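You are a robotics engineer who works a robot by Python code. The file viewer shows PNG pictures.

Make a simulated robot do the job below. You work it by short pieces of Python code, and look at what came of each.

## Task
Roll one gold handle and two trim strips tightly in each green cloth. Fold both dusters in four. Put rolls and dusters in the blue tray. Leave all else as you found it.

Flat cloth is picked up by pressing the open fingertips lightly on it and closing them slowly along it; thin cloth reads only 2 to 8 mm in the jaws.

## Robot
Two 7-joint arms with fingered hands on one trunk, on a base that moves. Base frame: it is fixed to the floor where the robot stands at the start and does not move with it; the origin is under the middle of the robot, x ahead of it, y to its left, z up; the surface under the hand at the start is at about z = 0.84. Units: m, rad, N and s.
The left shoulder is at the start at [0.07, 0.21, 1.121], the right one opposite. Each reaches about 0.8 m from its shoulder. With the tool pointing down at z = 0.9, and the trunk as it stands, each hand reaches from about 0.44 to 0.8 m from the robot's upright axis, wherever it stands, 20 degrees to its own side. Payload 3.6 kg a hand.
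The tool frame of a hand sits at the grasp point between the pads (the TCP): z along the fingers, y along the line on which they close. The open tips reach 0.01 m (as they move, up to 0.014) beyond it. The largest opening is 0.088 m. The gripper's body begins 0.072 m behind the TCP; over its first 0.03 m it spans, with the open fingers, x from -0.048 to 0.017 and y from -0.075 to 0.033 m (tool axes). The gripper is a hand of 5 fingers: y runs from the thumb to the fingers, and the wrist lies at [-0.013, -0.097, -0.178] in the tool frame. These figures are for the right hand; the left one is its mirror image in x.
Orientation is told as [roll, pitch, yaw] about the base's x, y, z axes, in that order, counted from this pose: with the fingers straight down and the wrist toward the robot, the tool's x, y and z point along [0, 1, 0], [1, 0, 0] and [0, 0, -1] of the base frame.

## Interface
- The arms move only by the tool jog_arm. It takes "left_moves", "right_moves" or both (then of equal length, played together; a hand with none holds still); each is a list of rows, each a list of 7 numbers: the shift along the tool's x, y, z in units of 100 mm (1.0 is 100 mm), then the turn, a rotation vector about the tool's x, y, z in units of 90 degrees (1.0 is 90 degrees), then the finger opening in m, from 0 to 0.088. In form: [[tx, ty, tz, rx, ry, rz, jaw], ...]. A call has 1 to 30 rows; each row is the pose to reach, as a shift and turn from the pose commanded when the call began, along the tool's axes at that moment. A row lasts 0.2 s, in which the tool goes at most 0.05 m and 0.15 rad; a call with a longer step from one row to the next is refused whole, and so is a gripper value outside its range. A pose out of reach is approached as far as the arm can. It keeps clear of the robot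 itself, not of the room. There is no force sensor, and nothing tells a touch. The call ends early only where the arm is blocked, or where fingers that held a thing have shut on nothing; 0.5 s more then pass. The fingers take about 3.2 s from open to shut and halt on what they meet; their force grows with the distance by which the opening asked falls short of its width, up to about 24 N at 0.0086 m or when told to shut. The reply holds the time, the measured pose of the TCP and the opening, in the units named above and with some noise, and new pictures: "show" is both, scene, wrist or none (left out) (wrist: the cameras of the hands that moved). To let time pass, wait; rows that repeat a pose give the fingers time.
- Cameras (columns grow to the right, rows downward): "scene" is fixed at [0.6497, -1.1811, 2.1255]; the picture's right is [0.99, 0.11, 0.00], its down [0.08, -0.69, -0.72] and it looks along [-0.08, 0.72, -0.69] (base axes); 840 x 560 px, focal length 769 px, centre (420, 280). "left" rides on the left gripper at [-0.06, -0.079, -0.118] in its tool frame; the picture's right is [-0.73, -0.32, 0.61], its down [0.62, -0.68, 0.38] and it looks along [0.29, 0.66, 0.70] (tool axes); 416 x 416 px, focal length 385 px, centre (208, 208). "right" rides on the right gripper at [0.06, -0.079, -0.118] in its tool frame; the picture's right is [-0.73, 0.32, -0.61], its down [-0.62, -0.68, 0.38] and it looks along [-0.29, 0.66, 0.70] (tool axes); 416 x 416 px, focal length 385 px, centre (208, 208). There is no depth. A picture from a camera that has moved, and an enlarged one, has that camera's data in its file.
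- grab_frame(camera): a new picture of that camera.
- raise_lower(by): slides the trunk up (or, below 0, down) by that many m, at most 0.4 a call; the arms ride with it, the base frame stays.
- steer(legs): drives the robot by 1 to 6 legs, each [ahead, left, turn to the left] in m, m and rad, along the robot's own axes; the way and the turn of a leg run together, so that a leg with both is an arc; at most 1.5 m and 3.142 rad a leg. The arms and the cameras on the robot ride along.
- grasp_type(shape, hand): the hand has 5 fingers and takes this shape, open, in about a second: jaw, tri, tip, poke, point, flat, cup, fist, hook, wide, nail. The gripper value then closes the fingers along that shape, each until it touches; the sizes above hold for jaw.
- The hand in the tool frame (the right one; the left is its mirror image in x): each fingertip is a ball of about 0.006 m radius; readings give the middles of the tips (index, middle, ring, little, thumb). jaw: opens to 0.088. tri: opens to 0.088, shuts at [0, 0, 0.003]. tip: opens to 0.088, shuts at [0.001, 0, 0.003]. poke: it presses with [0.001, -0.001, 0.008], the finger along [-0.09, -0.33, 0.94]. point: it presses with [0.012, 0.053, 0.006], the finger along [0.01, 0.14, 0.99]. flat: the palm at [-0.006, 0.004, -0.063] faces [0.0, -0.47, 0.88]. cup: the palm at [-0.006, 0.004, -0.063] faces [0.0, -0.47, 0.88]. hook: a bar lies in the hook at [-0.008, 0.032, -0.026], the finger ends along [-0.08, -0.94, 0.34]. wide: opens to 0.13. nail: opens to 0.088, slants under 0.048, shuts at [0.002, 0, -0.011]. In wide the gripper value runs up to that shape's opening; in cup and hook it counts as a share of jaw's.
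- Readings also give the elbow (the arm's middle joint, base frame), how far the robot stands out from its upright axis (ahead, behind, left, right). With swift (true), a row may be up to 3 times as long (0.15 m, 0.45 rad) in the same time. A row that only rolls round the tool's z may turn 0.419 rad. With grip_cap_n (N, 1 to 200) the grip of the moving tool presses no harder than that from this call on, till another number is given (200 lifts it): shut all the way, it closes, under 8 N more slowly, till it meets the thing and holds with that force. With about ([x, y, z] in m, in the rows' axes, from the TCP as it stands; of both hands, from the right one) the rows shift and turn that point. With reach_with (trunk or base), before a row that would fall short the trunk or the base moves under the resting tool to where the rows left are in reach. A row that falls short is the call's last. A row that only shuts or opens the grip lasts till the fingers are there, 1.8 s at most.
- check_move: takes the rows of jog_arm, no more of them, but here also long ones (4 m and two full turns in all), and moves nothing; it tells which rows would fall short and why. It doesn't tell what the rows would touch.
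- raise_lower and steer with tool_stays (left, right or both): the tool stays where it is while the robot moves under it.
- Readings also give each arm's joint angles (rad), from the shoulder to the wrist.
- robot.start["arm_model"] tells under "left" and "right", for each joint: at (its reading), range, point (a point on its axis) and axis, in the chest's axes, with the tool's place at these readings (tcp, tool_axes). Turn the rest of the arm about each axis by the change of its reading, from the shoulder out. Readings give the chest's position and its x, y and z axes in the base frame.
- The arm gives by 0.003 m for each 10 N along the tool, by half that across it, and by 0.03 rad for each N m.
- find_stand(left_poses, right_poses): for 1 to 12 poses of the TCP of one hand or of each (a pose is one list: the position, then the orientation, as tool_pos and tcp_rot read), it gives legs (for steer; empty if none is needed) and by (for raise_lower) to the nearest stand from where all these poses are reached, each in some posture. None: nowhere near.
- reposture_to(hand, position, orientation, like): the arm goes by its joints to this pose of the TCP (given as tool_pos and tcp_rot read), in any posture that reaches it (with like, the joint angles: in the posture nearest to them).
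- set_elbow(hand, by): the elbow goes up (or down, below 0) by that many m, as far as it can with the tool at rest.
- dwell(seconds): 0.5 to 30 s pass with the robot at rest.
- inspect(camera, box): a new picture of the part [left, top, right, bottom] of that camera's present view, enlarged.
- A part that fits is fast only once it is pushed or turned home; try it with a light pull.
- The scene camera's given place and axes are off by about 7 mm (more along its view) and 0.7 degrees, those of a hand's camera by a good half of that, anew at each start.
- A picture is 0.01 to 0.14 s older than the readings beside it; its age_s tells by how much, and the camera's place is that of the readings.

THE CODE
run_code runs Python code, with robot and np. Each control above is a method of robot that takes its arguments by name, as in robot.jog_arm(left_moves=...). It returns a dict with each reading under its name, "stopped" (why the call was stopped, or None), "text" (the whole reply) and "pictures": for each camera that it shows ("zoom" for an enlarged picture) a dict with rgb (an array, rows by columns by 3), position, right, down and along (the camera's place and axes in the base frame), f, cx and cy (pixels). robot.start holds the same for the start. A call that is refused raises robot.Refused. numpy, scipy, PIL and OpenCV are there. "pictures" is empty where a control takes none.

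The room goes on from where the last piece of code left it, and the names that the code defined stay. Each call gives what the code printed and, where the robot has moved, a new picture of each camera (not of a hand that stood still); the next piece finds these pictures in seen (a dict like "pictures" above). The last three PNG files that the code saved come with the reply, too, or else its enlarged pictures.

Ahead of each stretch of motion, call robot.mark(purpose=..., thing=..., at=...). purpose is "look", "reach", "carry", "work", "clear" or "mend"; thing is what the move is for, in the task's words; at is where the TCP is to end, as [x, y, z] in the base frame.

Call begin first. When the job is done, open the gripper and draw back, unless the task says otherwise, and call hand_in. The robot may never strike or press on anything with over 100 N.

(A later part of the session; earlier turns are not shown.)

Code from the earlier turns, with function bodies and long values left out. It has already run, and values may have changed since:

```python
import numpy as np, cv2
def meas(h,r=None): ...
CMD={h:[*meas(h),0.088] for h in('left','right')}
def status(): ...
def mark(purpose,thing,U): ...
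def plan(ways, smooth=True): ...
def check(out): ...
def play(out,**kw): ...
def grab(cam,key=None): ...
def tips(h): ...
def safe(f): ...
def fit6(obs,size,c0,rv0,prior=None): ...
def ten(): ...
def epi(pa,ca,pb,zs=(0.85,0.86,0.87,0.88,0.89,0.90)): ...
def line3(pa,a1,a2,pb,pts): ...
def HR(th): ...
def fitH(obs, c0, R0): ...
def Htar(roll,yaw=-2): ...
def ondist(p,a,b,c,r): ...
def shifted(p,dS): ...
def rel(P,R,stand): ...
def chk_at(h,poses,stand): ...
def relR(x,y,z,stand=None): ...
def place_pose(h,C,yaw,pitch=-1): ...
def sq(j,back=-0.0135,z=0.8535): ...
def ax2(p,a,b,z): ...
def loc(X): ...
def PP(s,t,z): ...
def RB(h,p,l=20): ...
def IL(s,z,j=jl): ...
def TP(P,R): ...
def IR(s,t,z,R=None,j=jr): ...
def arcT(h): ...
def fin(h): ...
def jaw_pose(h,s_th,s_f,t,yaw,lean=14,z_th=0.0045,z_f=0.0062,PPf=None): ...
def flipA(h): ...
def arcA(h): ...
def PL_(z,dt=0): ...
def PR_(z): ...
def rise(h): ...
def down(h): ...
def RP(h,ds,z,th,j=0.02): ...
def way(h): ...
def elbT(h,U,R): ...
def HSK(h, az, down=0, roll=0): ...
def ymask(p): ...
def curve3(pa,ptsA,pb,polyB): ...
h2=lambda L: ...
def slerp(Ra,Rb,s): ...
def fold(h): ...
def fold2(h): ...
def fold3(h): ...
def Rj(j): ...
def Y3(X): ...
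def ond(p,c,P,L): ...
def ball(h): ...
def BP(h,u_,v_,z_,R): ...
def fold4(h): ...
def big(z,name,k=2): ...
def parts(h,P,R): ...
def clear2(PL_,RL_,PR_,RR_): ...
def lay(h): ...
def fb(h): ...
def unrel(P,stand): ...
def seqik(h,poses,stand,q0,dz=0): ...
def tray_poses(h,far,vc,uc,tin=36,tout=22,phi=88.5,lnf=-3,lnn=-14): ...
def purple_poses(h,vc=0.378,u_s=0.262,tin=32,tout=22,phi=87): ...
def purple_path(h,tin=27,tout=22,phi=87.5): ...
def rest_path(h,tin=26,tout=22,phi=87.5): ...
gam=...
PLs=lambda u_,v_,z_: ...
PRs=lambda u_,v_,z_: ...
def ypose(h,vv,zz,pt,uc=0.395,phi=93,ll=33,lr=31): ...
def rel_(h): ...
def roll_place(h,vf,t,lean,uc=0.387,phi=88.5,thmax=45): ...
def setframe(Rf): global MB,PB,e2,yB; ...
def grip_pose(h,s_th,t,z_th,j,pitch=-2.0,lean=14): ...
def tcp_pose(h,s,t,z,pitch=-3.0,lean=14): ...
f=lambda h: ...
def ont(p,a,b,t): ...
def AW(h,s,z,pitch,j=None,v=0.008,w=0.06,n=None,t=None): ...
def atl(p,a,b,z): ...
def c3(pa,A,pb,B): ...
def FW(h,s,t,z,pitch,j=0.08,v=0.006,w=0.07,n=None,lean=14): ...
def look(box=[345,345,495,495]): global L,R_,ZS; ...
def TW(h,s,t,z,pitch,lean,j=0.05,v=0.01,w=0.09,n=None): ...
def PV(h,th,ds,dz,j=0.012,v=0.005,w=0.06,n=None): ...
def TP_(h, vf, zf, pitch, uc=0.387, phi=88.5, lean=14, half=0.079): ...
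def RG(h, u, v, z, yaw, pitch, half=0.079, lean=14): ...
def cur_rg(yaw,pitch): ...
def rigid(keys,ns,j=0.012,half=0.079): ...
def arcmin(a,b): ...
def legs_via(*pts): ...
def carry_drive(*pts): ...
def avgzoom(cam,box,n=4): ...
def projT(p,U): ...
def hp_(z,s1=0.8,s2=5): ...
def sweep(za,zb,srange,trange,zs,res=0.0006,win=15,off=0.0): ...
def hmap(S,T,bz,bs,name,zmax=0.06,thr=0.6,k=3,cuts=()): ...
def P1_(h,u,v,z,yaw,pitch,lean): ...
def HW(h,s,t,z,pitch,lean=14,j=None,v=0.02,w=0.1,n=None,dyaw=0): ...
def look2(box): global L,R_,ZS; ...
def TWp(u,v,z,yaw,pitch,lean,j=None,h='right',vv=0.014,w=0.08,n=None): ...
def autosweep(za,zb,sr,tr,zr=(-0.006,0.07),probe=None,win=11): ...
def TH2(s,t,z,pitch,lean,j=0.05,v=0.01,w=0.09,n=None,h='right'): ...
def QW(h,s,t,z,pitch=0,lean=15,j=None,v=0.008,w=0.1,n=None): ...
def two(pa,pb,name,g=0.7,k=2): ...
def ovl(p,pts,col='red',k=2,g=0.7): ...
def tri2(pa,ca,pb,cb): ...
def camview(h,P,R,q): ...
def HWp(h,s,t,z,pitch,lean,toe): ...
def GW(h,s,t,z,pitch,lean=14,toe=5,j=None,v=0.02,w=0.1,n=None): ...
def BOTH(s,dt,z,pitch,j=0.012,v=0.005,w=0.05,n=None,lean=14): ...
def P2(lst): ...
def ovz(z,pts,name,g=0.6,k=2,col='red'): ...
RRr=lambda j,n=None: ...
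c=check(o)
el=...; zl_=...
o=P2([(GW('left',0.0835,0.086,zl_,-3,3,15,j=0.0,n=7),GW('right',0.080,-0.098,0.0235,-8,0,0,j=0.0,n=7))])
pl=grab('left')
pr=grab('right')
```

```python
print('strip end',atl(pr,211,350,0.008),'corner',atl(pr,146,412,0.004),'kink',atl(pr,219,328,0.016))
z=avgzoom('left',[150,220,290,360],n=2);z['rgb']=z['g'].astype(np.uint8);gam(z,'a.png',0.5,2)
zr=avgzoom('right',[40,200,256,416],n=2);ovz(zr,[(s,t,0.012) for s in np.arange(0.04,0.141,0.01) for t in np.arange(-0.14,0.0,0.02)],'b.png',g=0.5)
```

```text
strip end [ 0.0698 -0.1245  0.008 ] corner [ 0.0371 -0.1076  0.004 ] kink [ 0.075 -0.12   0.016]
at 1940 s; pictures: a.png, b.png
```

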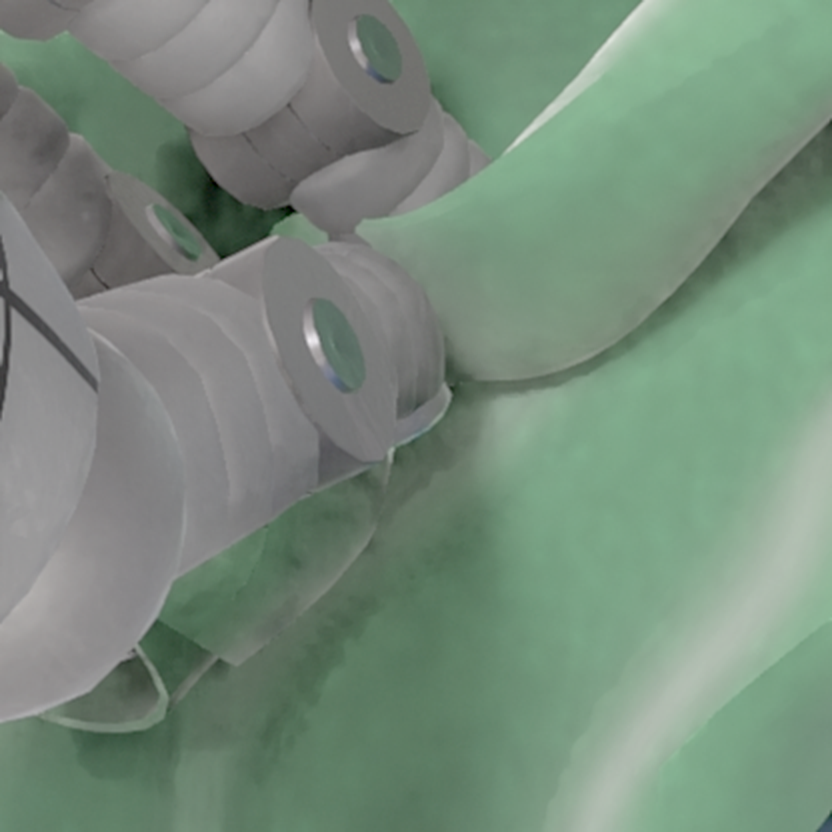

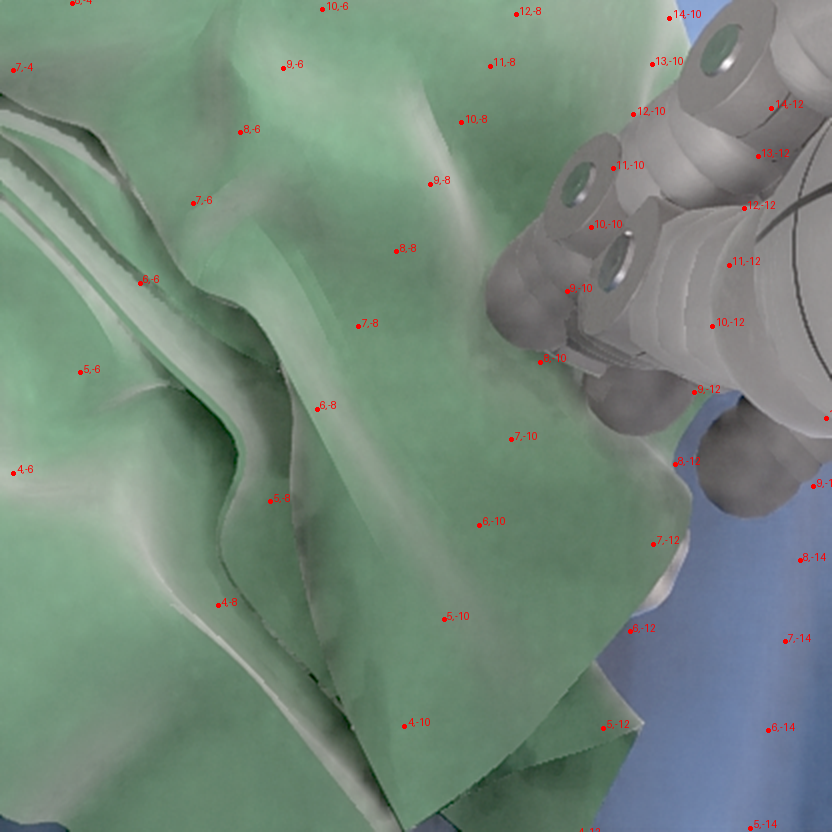

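```python
CMD['left'][2]=0.0
o=plan({'right':[GW('right',0.079,-0.094,0.034,-4,0,0,j=0.012,n=3),GW('right',0.077,-0.082,0.040,-2,0,0,j=0.030,n=4),GW('right',0.077,-0.082,0.0205,-2,0,0,j=0.030,v=0.004)]})
print(min(clear2(CMD['left'][0],CMD['left'][1],b[0],b[1])[0] for b in o['right']))
c=check(o);print(c[:30])
if c.startswith('every row'):
    ok=safe(lambda:play(o));status();print(loc(tips('right')))
    pl=grab('left');pr=grab('right');two(pl,pr,'a.png')
```

```text
(0.079, 'cam', 'cam')
every row is in reach
right fi
t 1943.0 stopped None stand [ 0.02 -0.23] 72.1 chest z 1.2063
  left [0.2867 0.1922 0.8588] [71.7 -2.9 -2.9] w 0.0 err mm [-0.3 -0.1 -0.2] 0.1 q [ 1.39 -0.03 -1.94  1.55  0.65 -1.3   1.9 ] elb [-0.03  0.17  1.14]
  right [0.4554 0.177  0.865 ] [86.9 -2.  -0.2] w 0.027 err mm [1.1 0.8 0. ] 0.3 q [ 1.5   1.14 -2.03  1.85  0.76 -0.55  0.95] elb [ 0.54 -0.17  1.18]
[[ 0.0988 -0.0785  0.0167]
 [ 0.0981 -0.0931  0.0183]
 [ 0.0988 -0.1056  0.0217]
 [ 0.1011 -0.1194  0.031 ]
 [ 0.0572 -0.0829  0.0169]]
at 1943 s; pictures: scene, right, a.png
```

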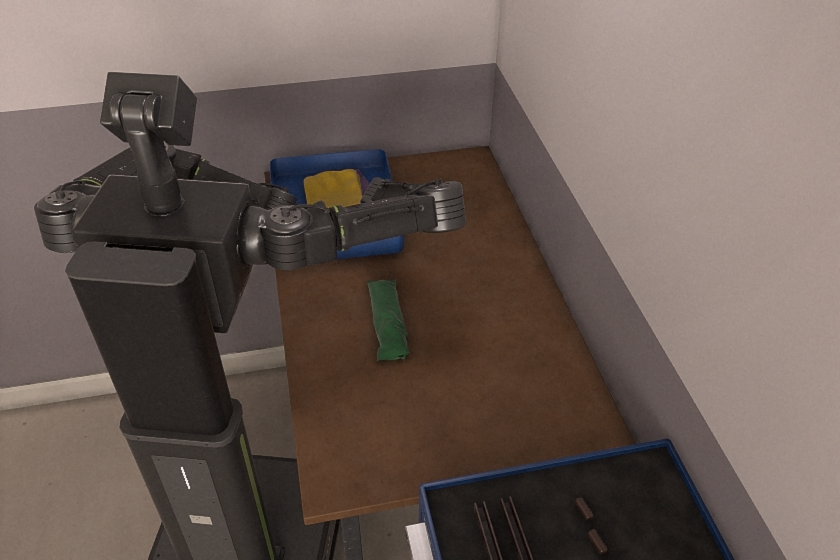

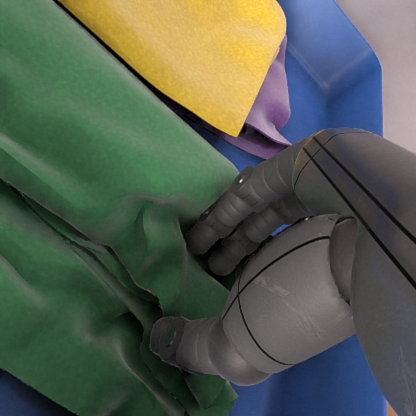

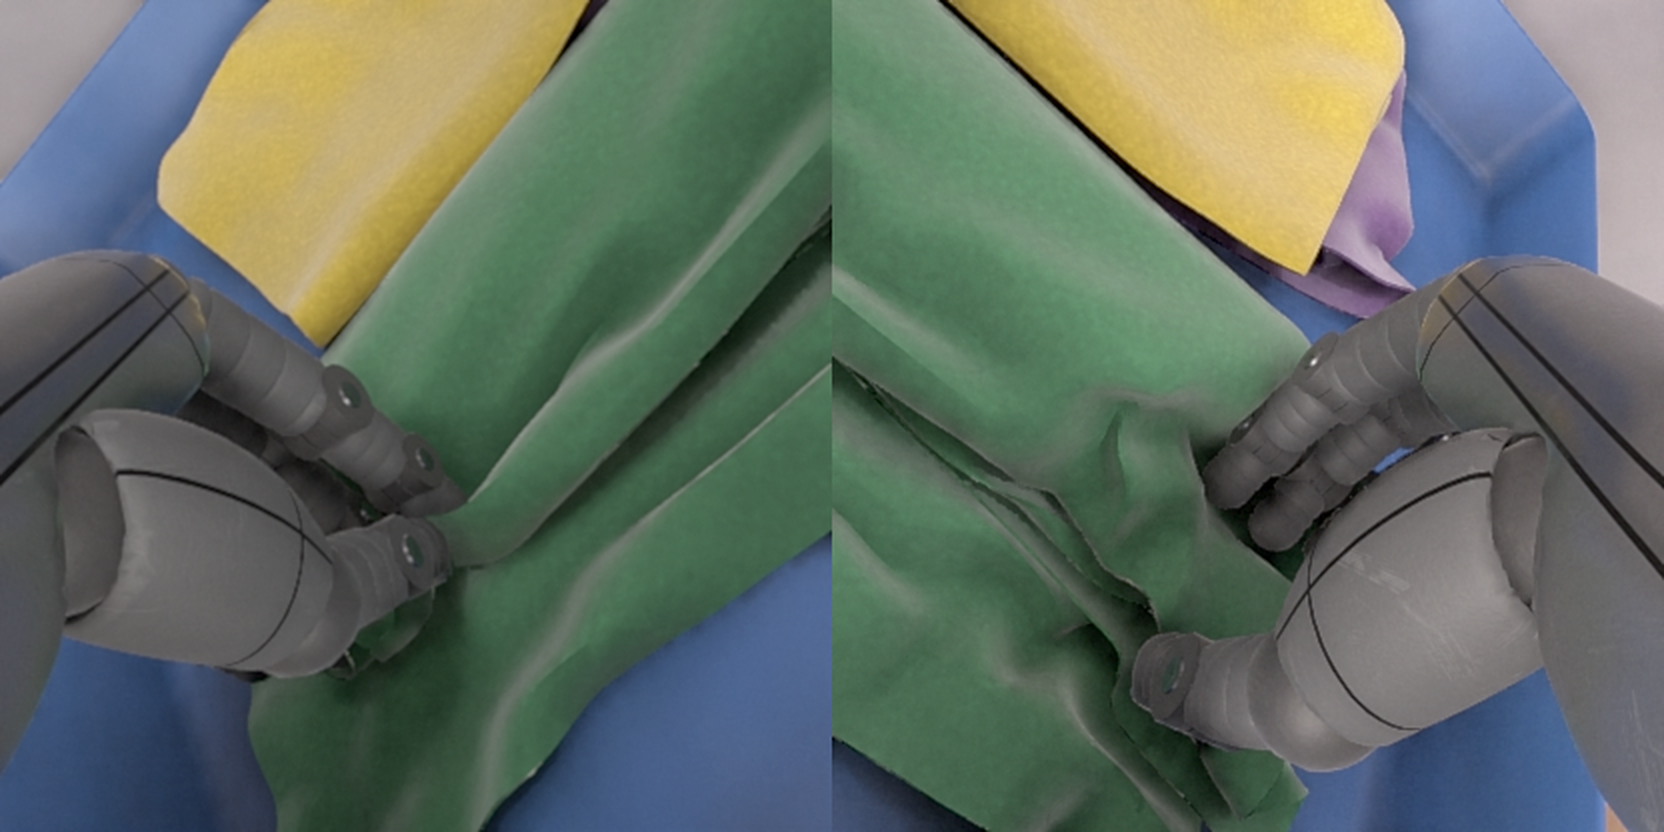

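```python
o=plan({'right':[GW('right',0.076,-0.082,0.0198,-2,0,0,j=0.0,n=9)]})
ok=safe(lambda:play(o,grip_cap_n=14));status();print(loc(tips('right')))
pl=grab('left');pr=grab('right');two(pl,pr,'a.png')
```

```text
t 1945.7 stopped None stand [ 0.02 -0.23] 72.1 chest z 1.2063
  left [0.2865 0.192  0.8589] [71.7 -2.9 -2.9] w 0.0 err mm [-0.4 -0.3 -0.1] 0.1 q [ 1.39 -0.03 -1.94  1.55  0.65 -1.3   1.9 ] elb [-0.03  0.17  1.14]
  right [0.4549 0.1765 0.8664] [87.  -2.1 -0.2] w 0.0074 err mm [0.7 1.3 2.1] 0.3 q [ 1.51  1.14 -2.03  1.85  0.76 -0.55  0.95] elb [ 0.54 -0.17  1.18]
[[ 0.0877 -0.0769  0.019 ]
 [ 0.0846 -0.0913  0.0192]
 [ 0.0812 -0.1056  0.0225]
 [ 0.0822 -0.1176  0.032 ]
 [ 0.0771 -0.0818  0.0225]]
at 1946 s; pictures: scene, right, a.png
```

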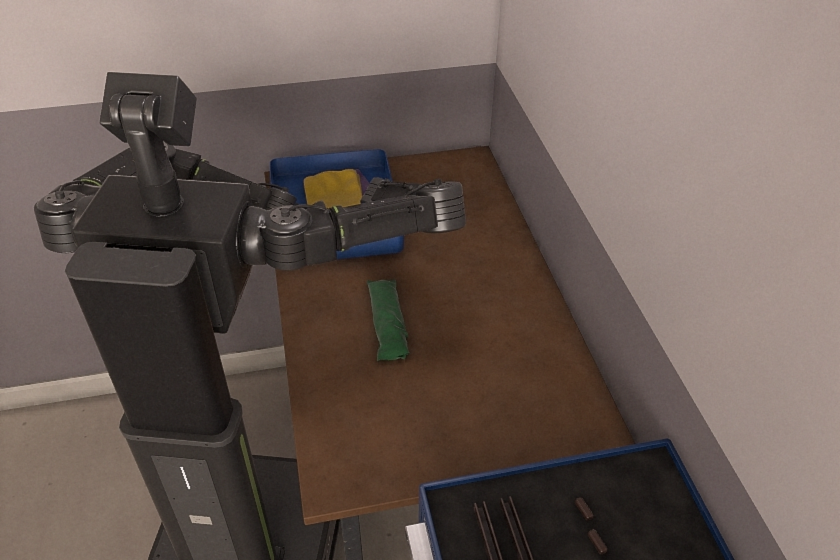

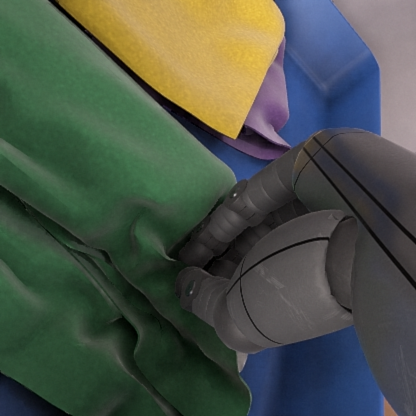

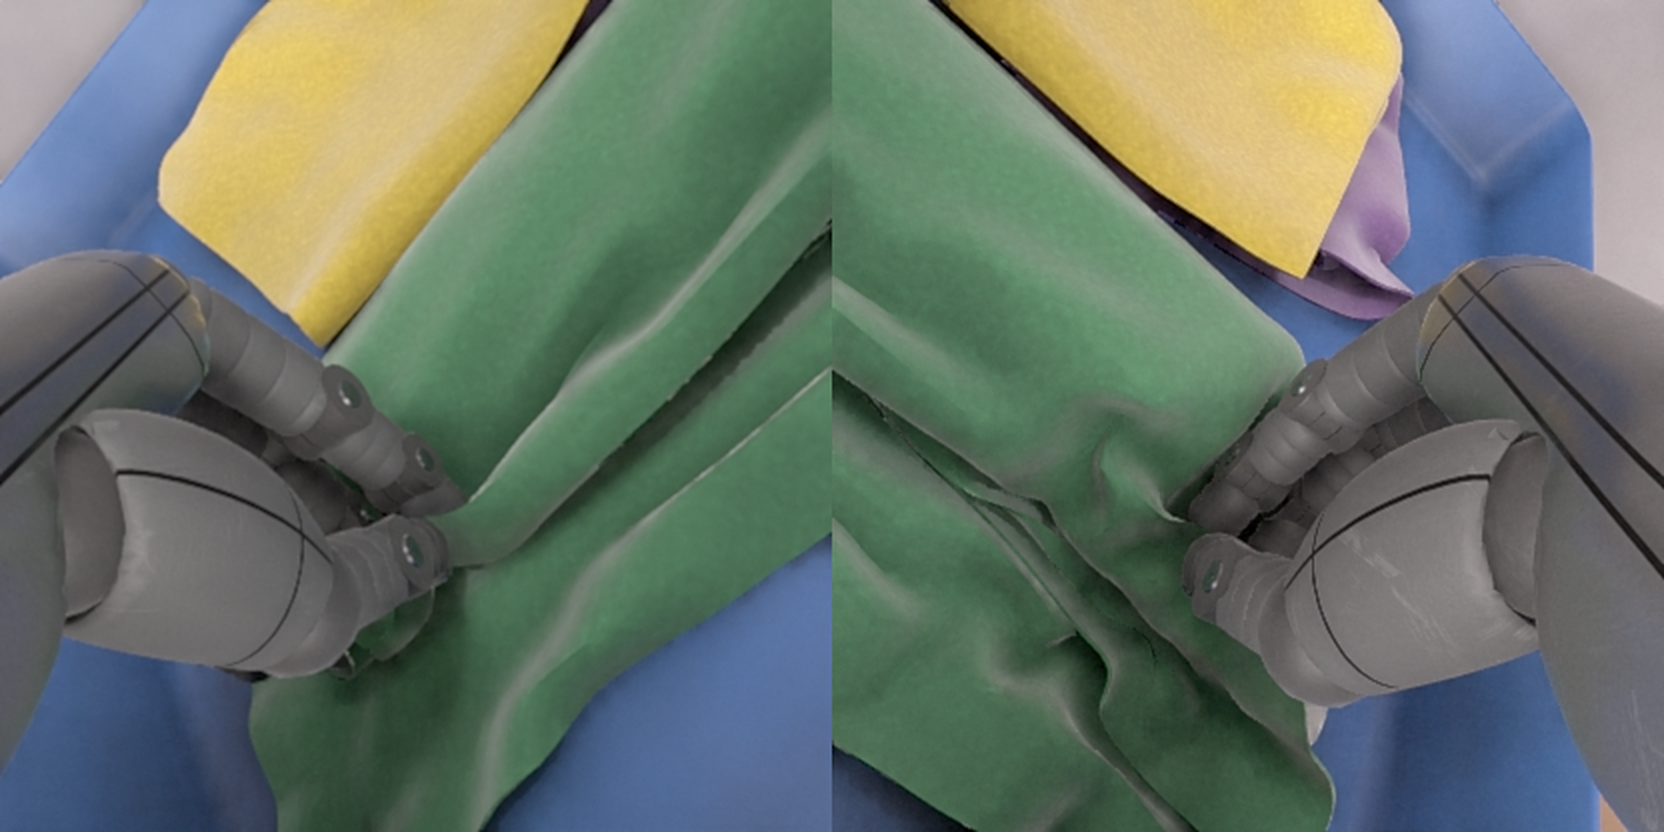

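```python
mark('work','green cloth of the first roll',PP(0.10,0.0,0.06))
o=P2([(GW('left',0.086,0.087,0.030,0,4,15,j=0.0,v=0.004),GW('right',0.078,-0.083,0.034,0,2,3,j=0.0,v=0.004)),
      (GW('left',0.100,0.090,0.062,10,9,12,j=0.0,v=0.006),GW('right',0.092,-0.085,0.064,10,9,6,j=0.0,v=0.006))])
print(min(clear2(a[0],a[1],b[0],b[1])[0] for a,b in zip(o['left'],o['right'])))
c=check(o);print(c[:30])
if c.startswith('every row'):
    ok=safe(lambda:play(o,grip_cap_n=18));status()
    pl=grab('left');pr=grab('right');two(pl,pr,'a.png')
    z=avgzoom('scene',[315,190,410,252],n=2);z['rgb']=z['g'].astype(np.uint8);gam(z,'b.png',0.55,1);zs=z
```

```text
(0.081, 'cam', 'cam')
every row is in reach
left fin
t 1949.1 stopped None stand [ 0.02 -0.23] 72.1 chest z 1.2049
  left [0.2835 0.209  0.9064] [74.7  9.9 -9. ] w 0.0 err mm [-0.5 -0.1 -0.1] 0.1 q [ 1.45  0.08 -1.78  1.53  0.96 -1.23  1.74] elb [-0.06  0.19  1.16]
  right [0.4581 0.1912 0.9081] [92.4  9.8  8.7] w 0.004 err mm [-0.   0.3 -0.4] 0.4 q [ 1.71  1.04 -2.11  1.64  1.65 -0.66  0.25] elb [ 0.54 -0.14  1.22]
at 1950 s; pictures: scene, right, left, a.png, b.png
```

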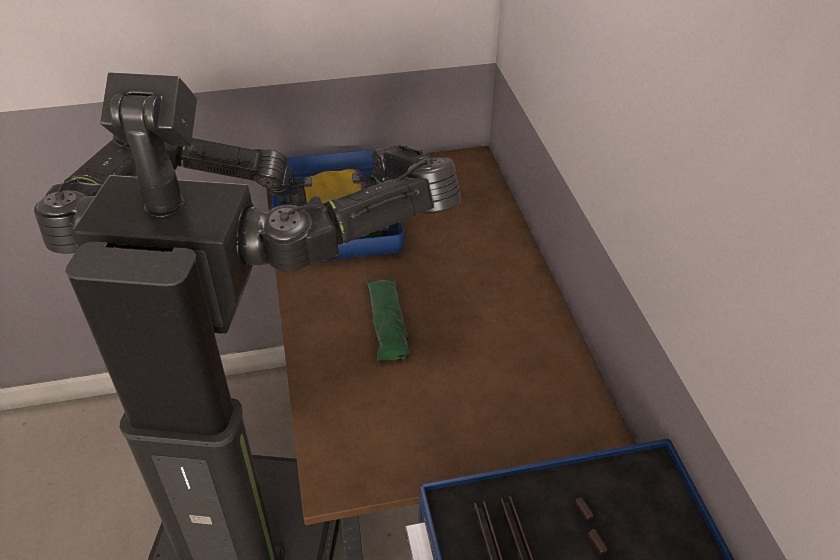

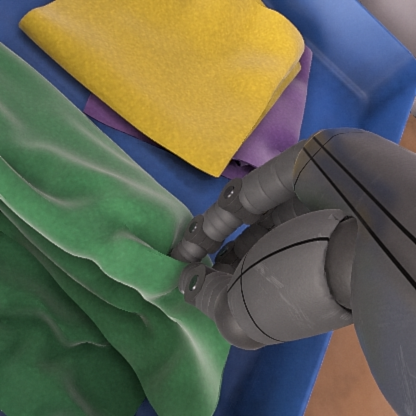

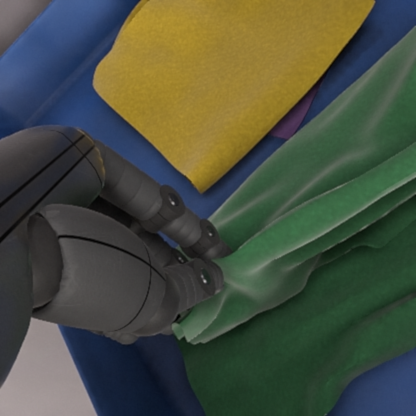

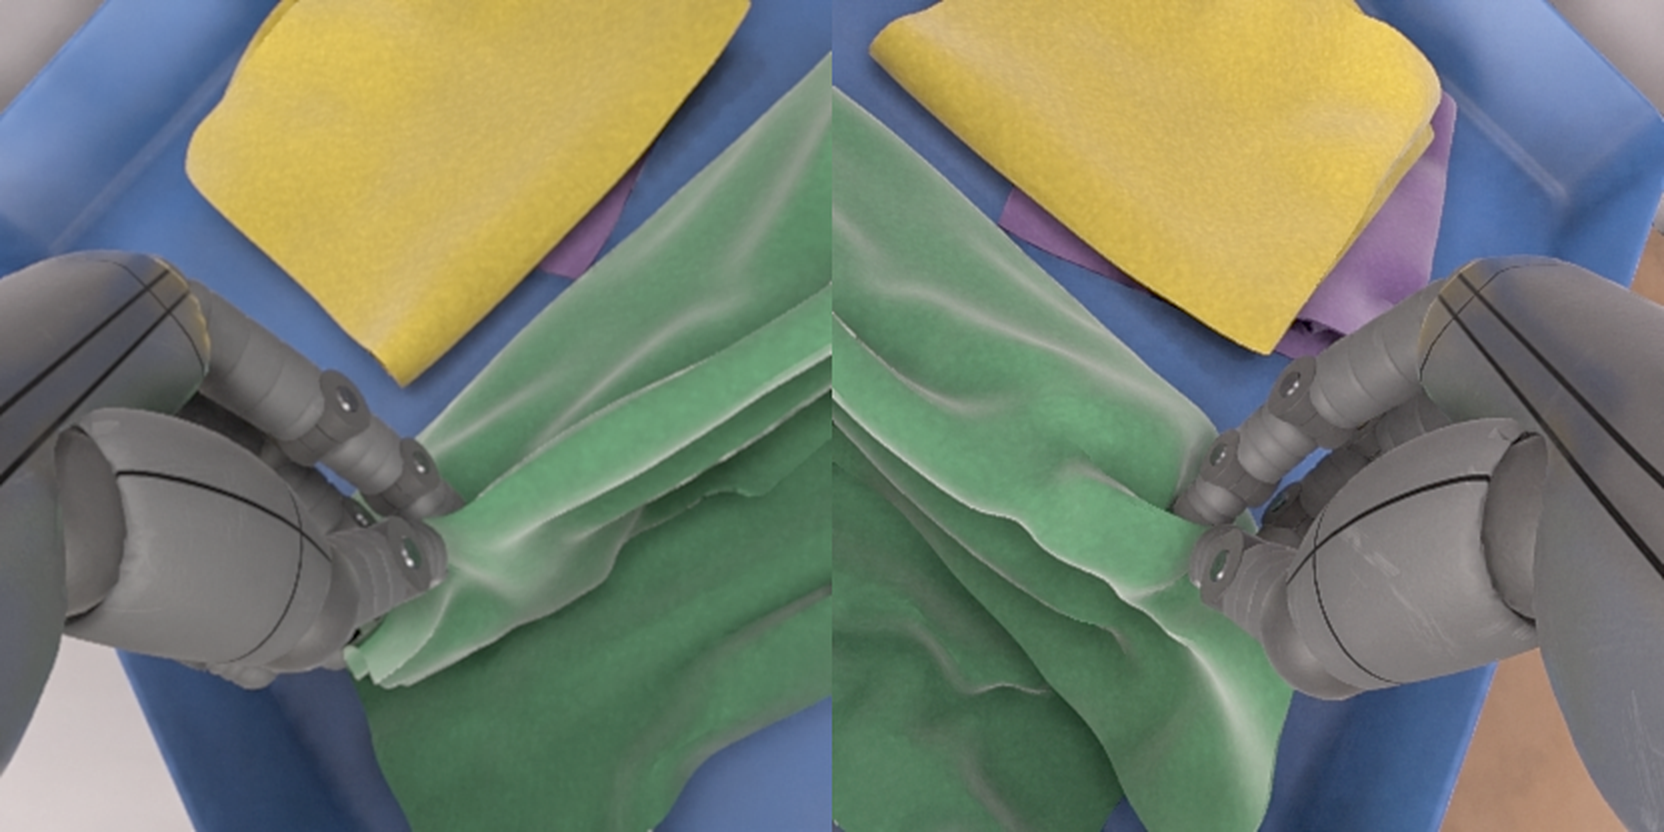

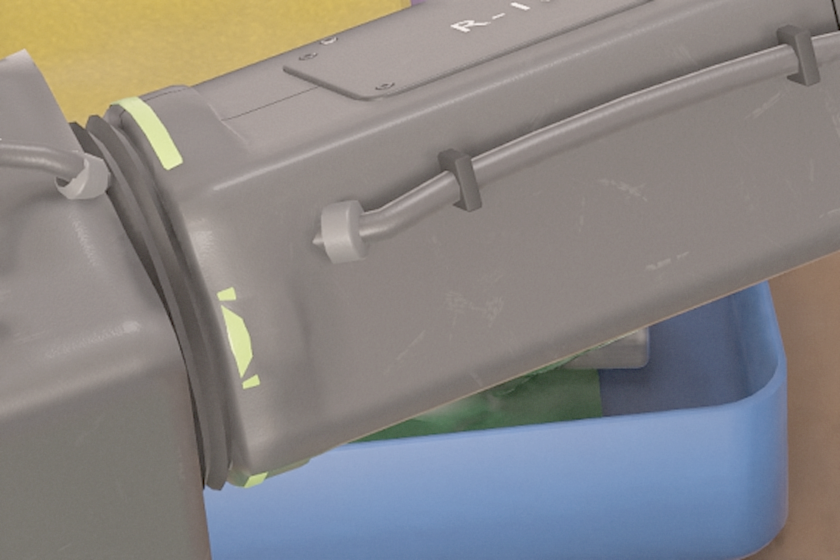

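```python
mark('work','green cloth of the first roll',PP(0.24,0.0,0.06))
o=P2([(GW('left',0.120,0.093,0.104,15,11,10,j=0.0,v=0.008),GW('right',0.112,-0.088,0.102,14,11,6,j=0.0,v=0.008)),
      (GW('left',0.175,0.095,0.112,15,11,10,j=0.0,v=0.008),GW('right',0.165,-0.090,0.104,12,11,6,j=0.0,v=0.008))])
print(min(clear2(a[0],a[1],b[0],b[1])[0] for a,b in zip(o['left'],o['right'])))
c=check(o);print(c[:30])
if c.startswith('every row'):
    ok=safe(lambda:play(o));status()
    pl=grab('left');pr=grab('right');two(pl,pr,'a.png')
    z=avgzoom('scene',[300,180,410,252],n=2);z['rgb']=z['g'].astype(np.uint8);gam(z,'b.png',0.55,1);zs=z
```

```text
(0.114, 'cam', 'cam')
every row is in reach
left fin
t 1952.9 stopped None stand [ 0.02 -0.23] 72.1 chest z 1.2067
  left [0.2829 0.2837 0.9562] [ 76.6  15.  -11. ] w 0.0 err mm [-0.3 -0.5 -0.3] 0.1 q [ 1.53  0.09 -1.71  1.27  1.22 -1.17  1.45] elb [-0.06  0.19  1.19]
  right [0.4673 0.2636 0.9482] [92.6 12.2 11.2] w 0.004 err mm [-0.1  0.  -0.3] 0.3 q [ 1.66  0.83 -1.95  1.26  1.91 -0.85  0.03] elb [ 0.51 -0.08  1.22]
at 1953 s; pictures: scene, right, left, a.png, b.png
```

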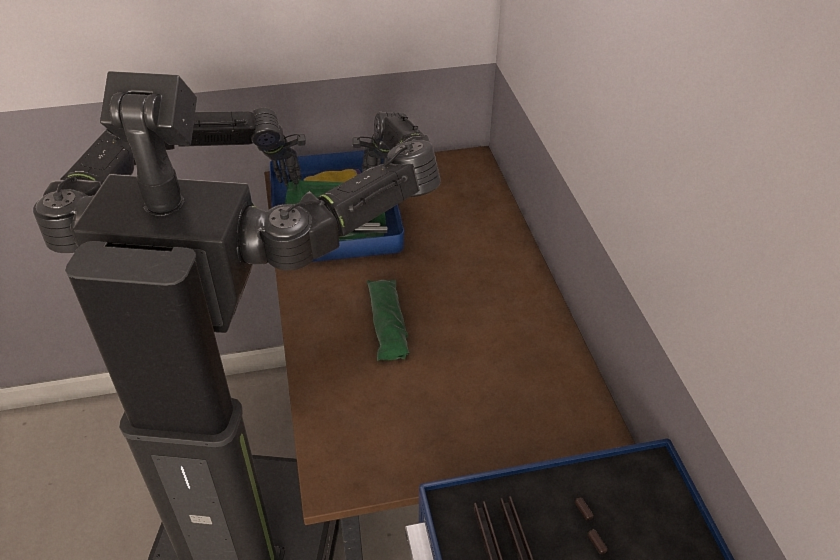

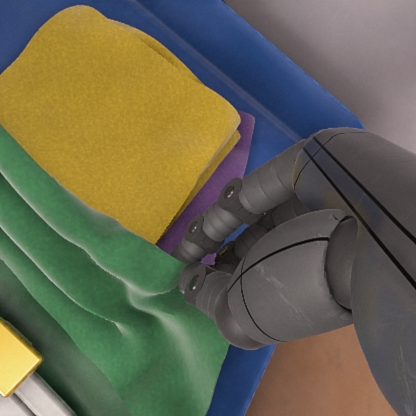

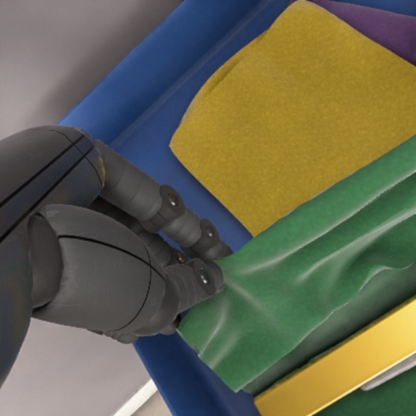

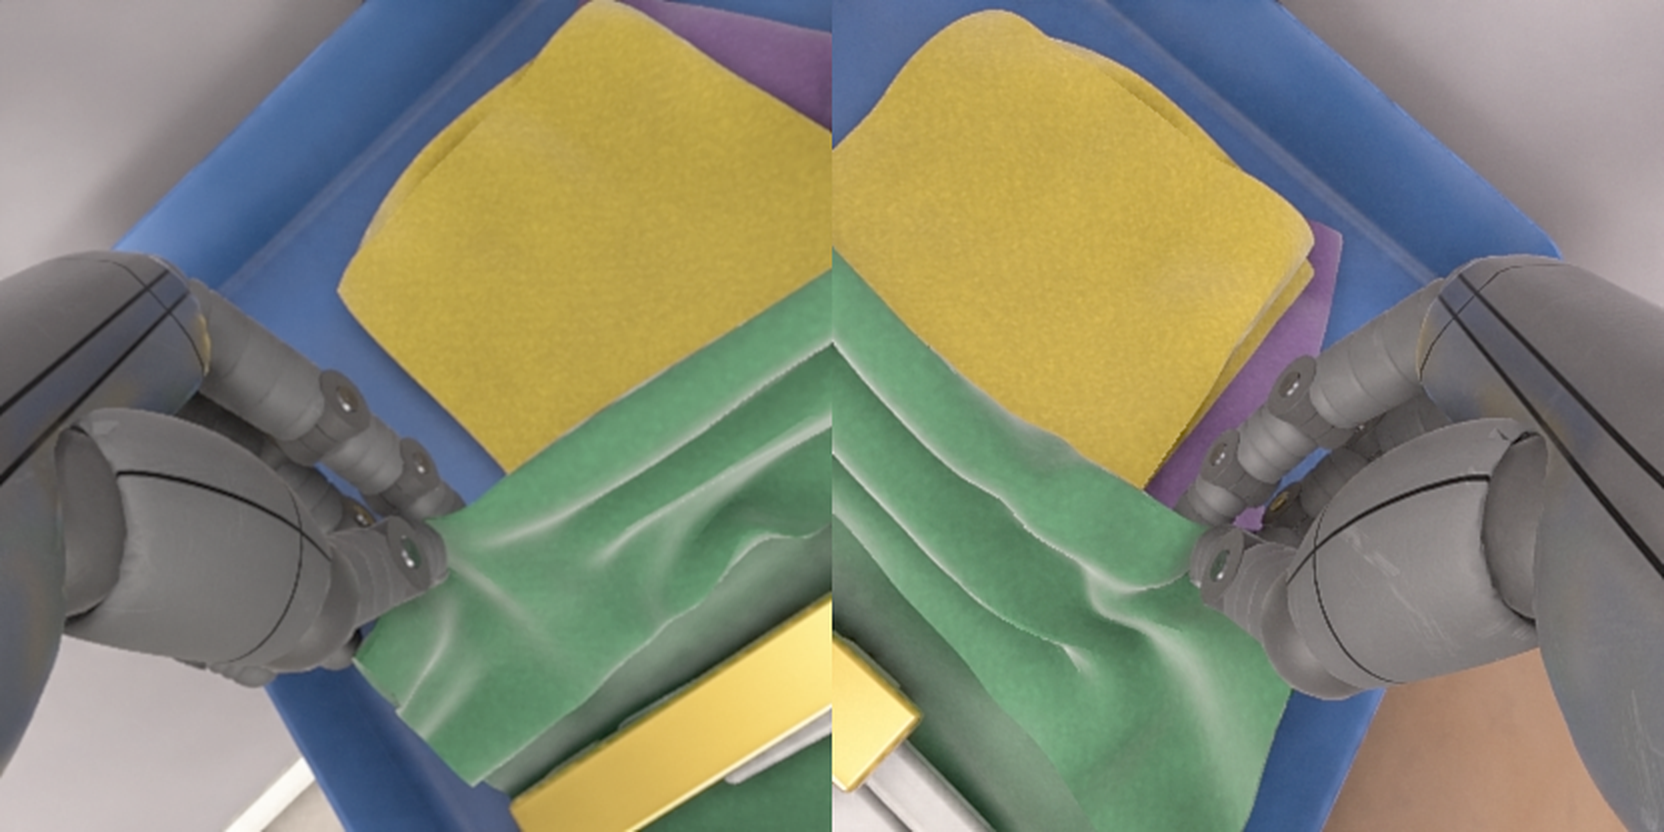

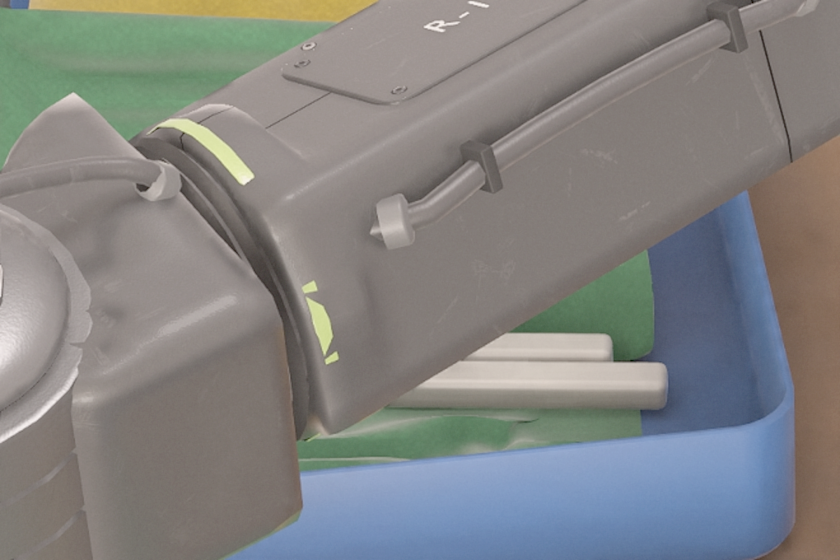

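```python
o=P2([(GW('left',0.225,0.096,0.088,10,11,10,j=0.0,v=0.007),GW('right',0.210,-0.092,0.082,8,11,6,j=0.0,v=0.007)),
      (GW('left',0.255,0.096,0.046,6,10,10,j=0.0,v=0.007),GW('right',0.238,-0.092,0.050,4,10,6,j=0.0,v=0.007))])
c=check(o);print(c[:30])
if c.startswith('every row'):
    ok=safe(lambda:play(o));status()
    pl=grab('left');pr=grab('right');two(pl,pr,'a.png')
    z=avgzoom('scene',[300,180,410,252],n=2);z['rgb']=z['g'].astype(np.uint8);gam(z,'b.png',0.55,1);zs=z
```

```text
every row is in reach
left fin
t 1957.1 stopped None stand [ 0.02 -0.23] 72.1 chest z 1.2069
  left [0.287  0.3642 0.89  ] [76.6  6.  -9.8] w 0.0 err mm [ 0.1  0.1 -0.5] 0.2 q [ 1.39 -0.02 -1.75  0.89  1.07 -0.94  1.28] elb [-0.03  0.18  1.15]
  right [0.4739 0.337  0.894 ] [92.7  4.2 10.2] w 0.0019 err mm [ 0.4  0.7 -0.5] 0.3 q [ 1.43  0.59 -1.82  0.82  2.04 -0.72 -0.27] elb [ 0.46 -0.02  1.16]
at 1957 s; pictures: scene, right, left, a.png, b.png
```

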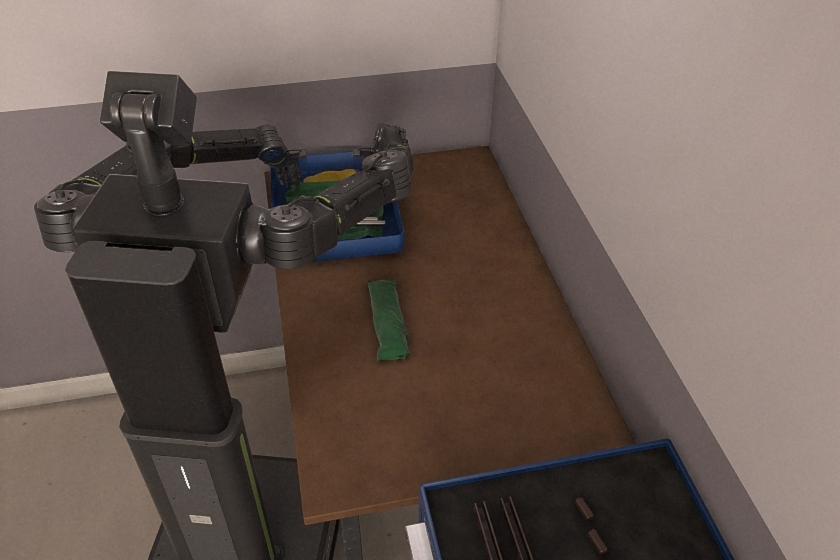

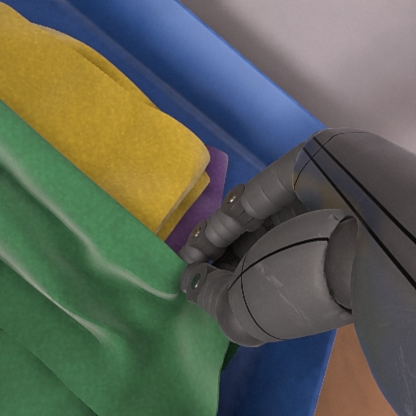

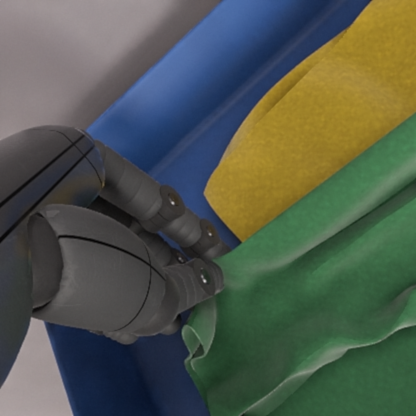

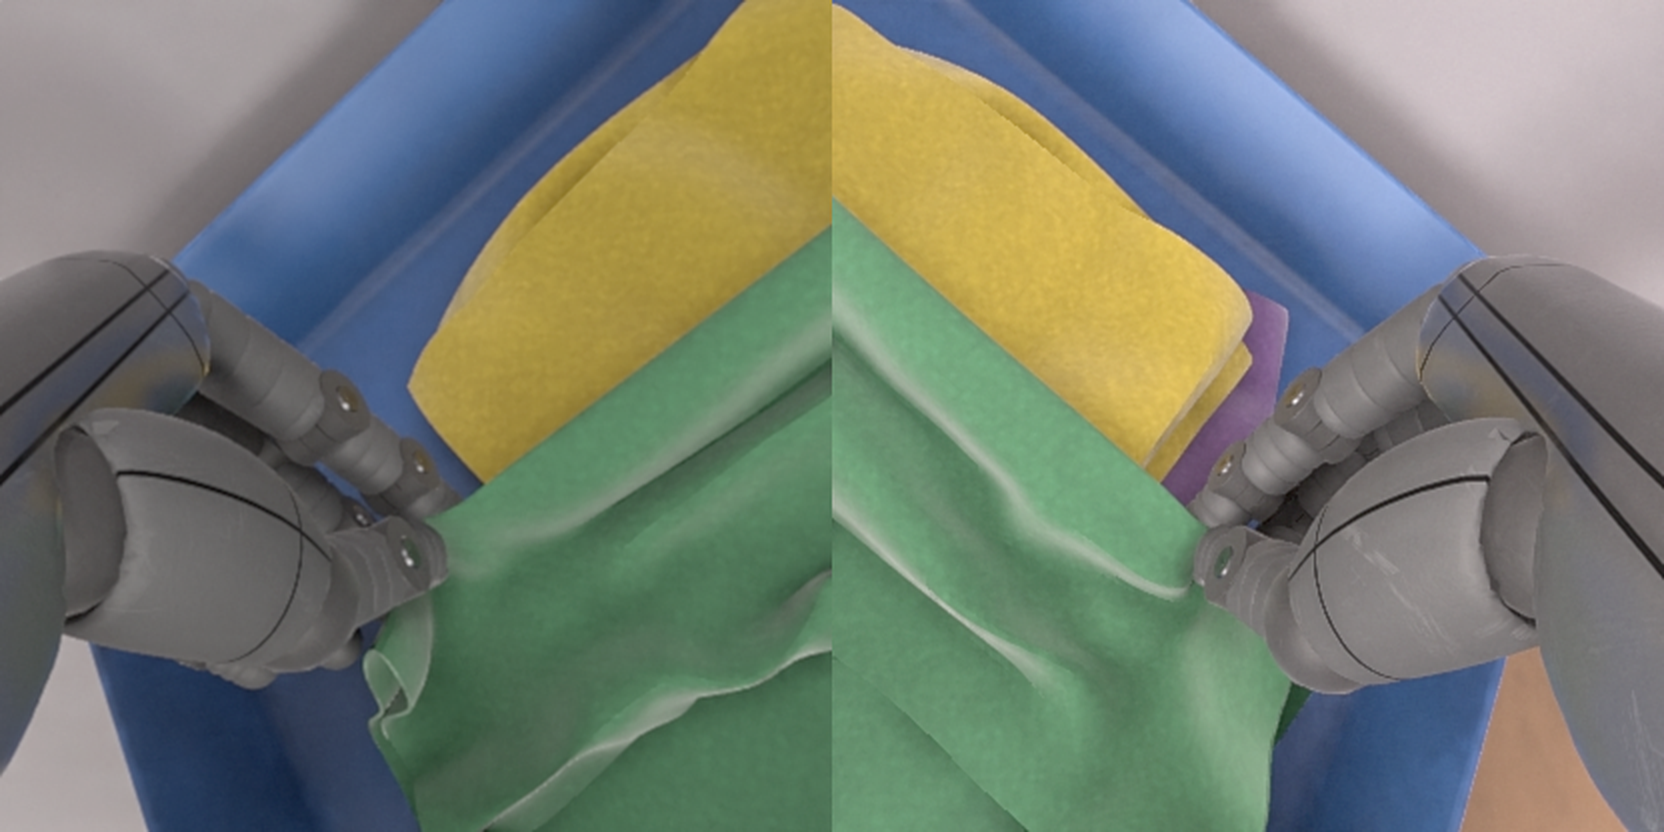

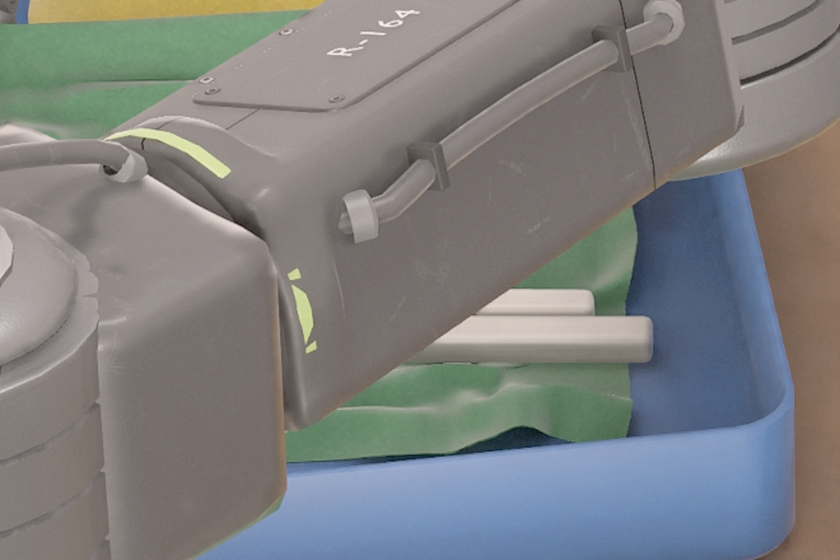

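```python
mark('clear','green cloth of the first roll',PP(0.11,0.0,0.15))
o=P2([(GW('left',0.252,0.096,0.040,6,10,10,j=0.024,n=5),GW('right',0.236,-0.092,0.044,4,10,6,j=0.024,n=5)),
      (GW('left',0.246,0.095,0.080,10,11,9,j=0.028,v=0.01),GW('right',0.230,-0.090,0.082,8,11,6,j=0.028,v=0.01)),
      (GW('left',0.115,0.088,0.155,27,14,3,j=0.03,v=0.022),GW('right',0.115,-0.072,0.155,27,14,3,j=0.03,v=0.022))])
c=check(o);print(c[:30])
if c.startswith('every row'):
    ok=safe(lambda:play(o));status()
    pl=grab('left');pr=grab('right');two(pl,pr,'a.png')
    za=avgzoom('left',[116,60,416,360]);zb=avgzoom('right',[0,60,300,360])
    S,T,bz,bs=autosweep(za,zb,(0.03,0.28),(-0.15,0.14),zr=(-0.006,0.06),probe=((0.16,0.22),(-0.03,0.04)))
    hmap(S,T,bz,bs,'h.png',cuts=(0.07,0.04,0.01,-0.03,-0.06),thr=0.55,zmax=0.05,k=2)
    z=avgzoom('scene',[300,180,410,252],n=2);z['rgb']=z['g'].astype(np.uint8);gam(z,'b.png',0.55,1);zs=z
```

```text
every row is in reach
left fin
t 1961.7 stopped None stand [ 0.02 -0.23] 72.1 chest z 1.2065
  left [0.2863 0.2241 0.9994] [ 83.6  26.9 -13.7] w 0.0298 err mm [-0.5  0.3 -0.1] 0.4 q [ 1.66  0.09 -1.73  1.37  1.51 -1.23  1.64] elb [-0.06  0.19  1.23]
  right [0.4473 0.215  0.9993] [89.9 26.8 13.9] w 0.0298 err mm [ 0.8  0.3 -0.2] 0.3 q [ 1.84  0.83 -2.04  1.35  1.99 -1.14  0.21] elb [ 0.51 -0.09  1.25]
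match [ 0.91   -0.0012]
at 1962 s; pictures: scene, right, left, a.png, h.png, b.png
```

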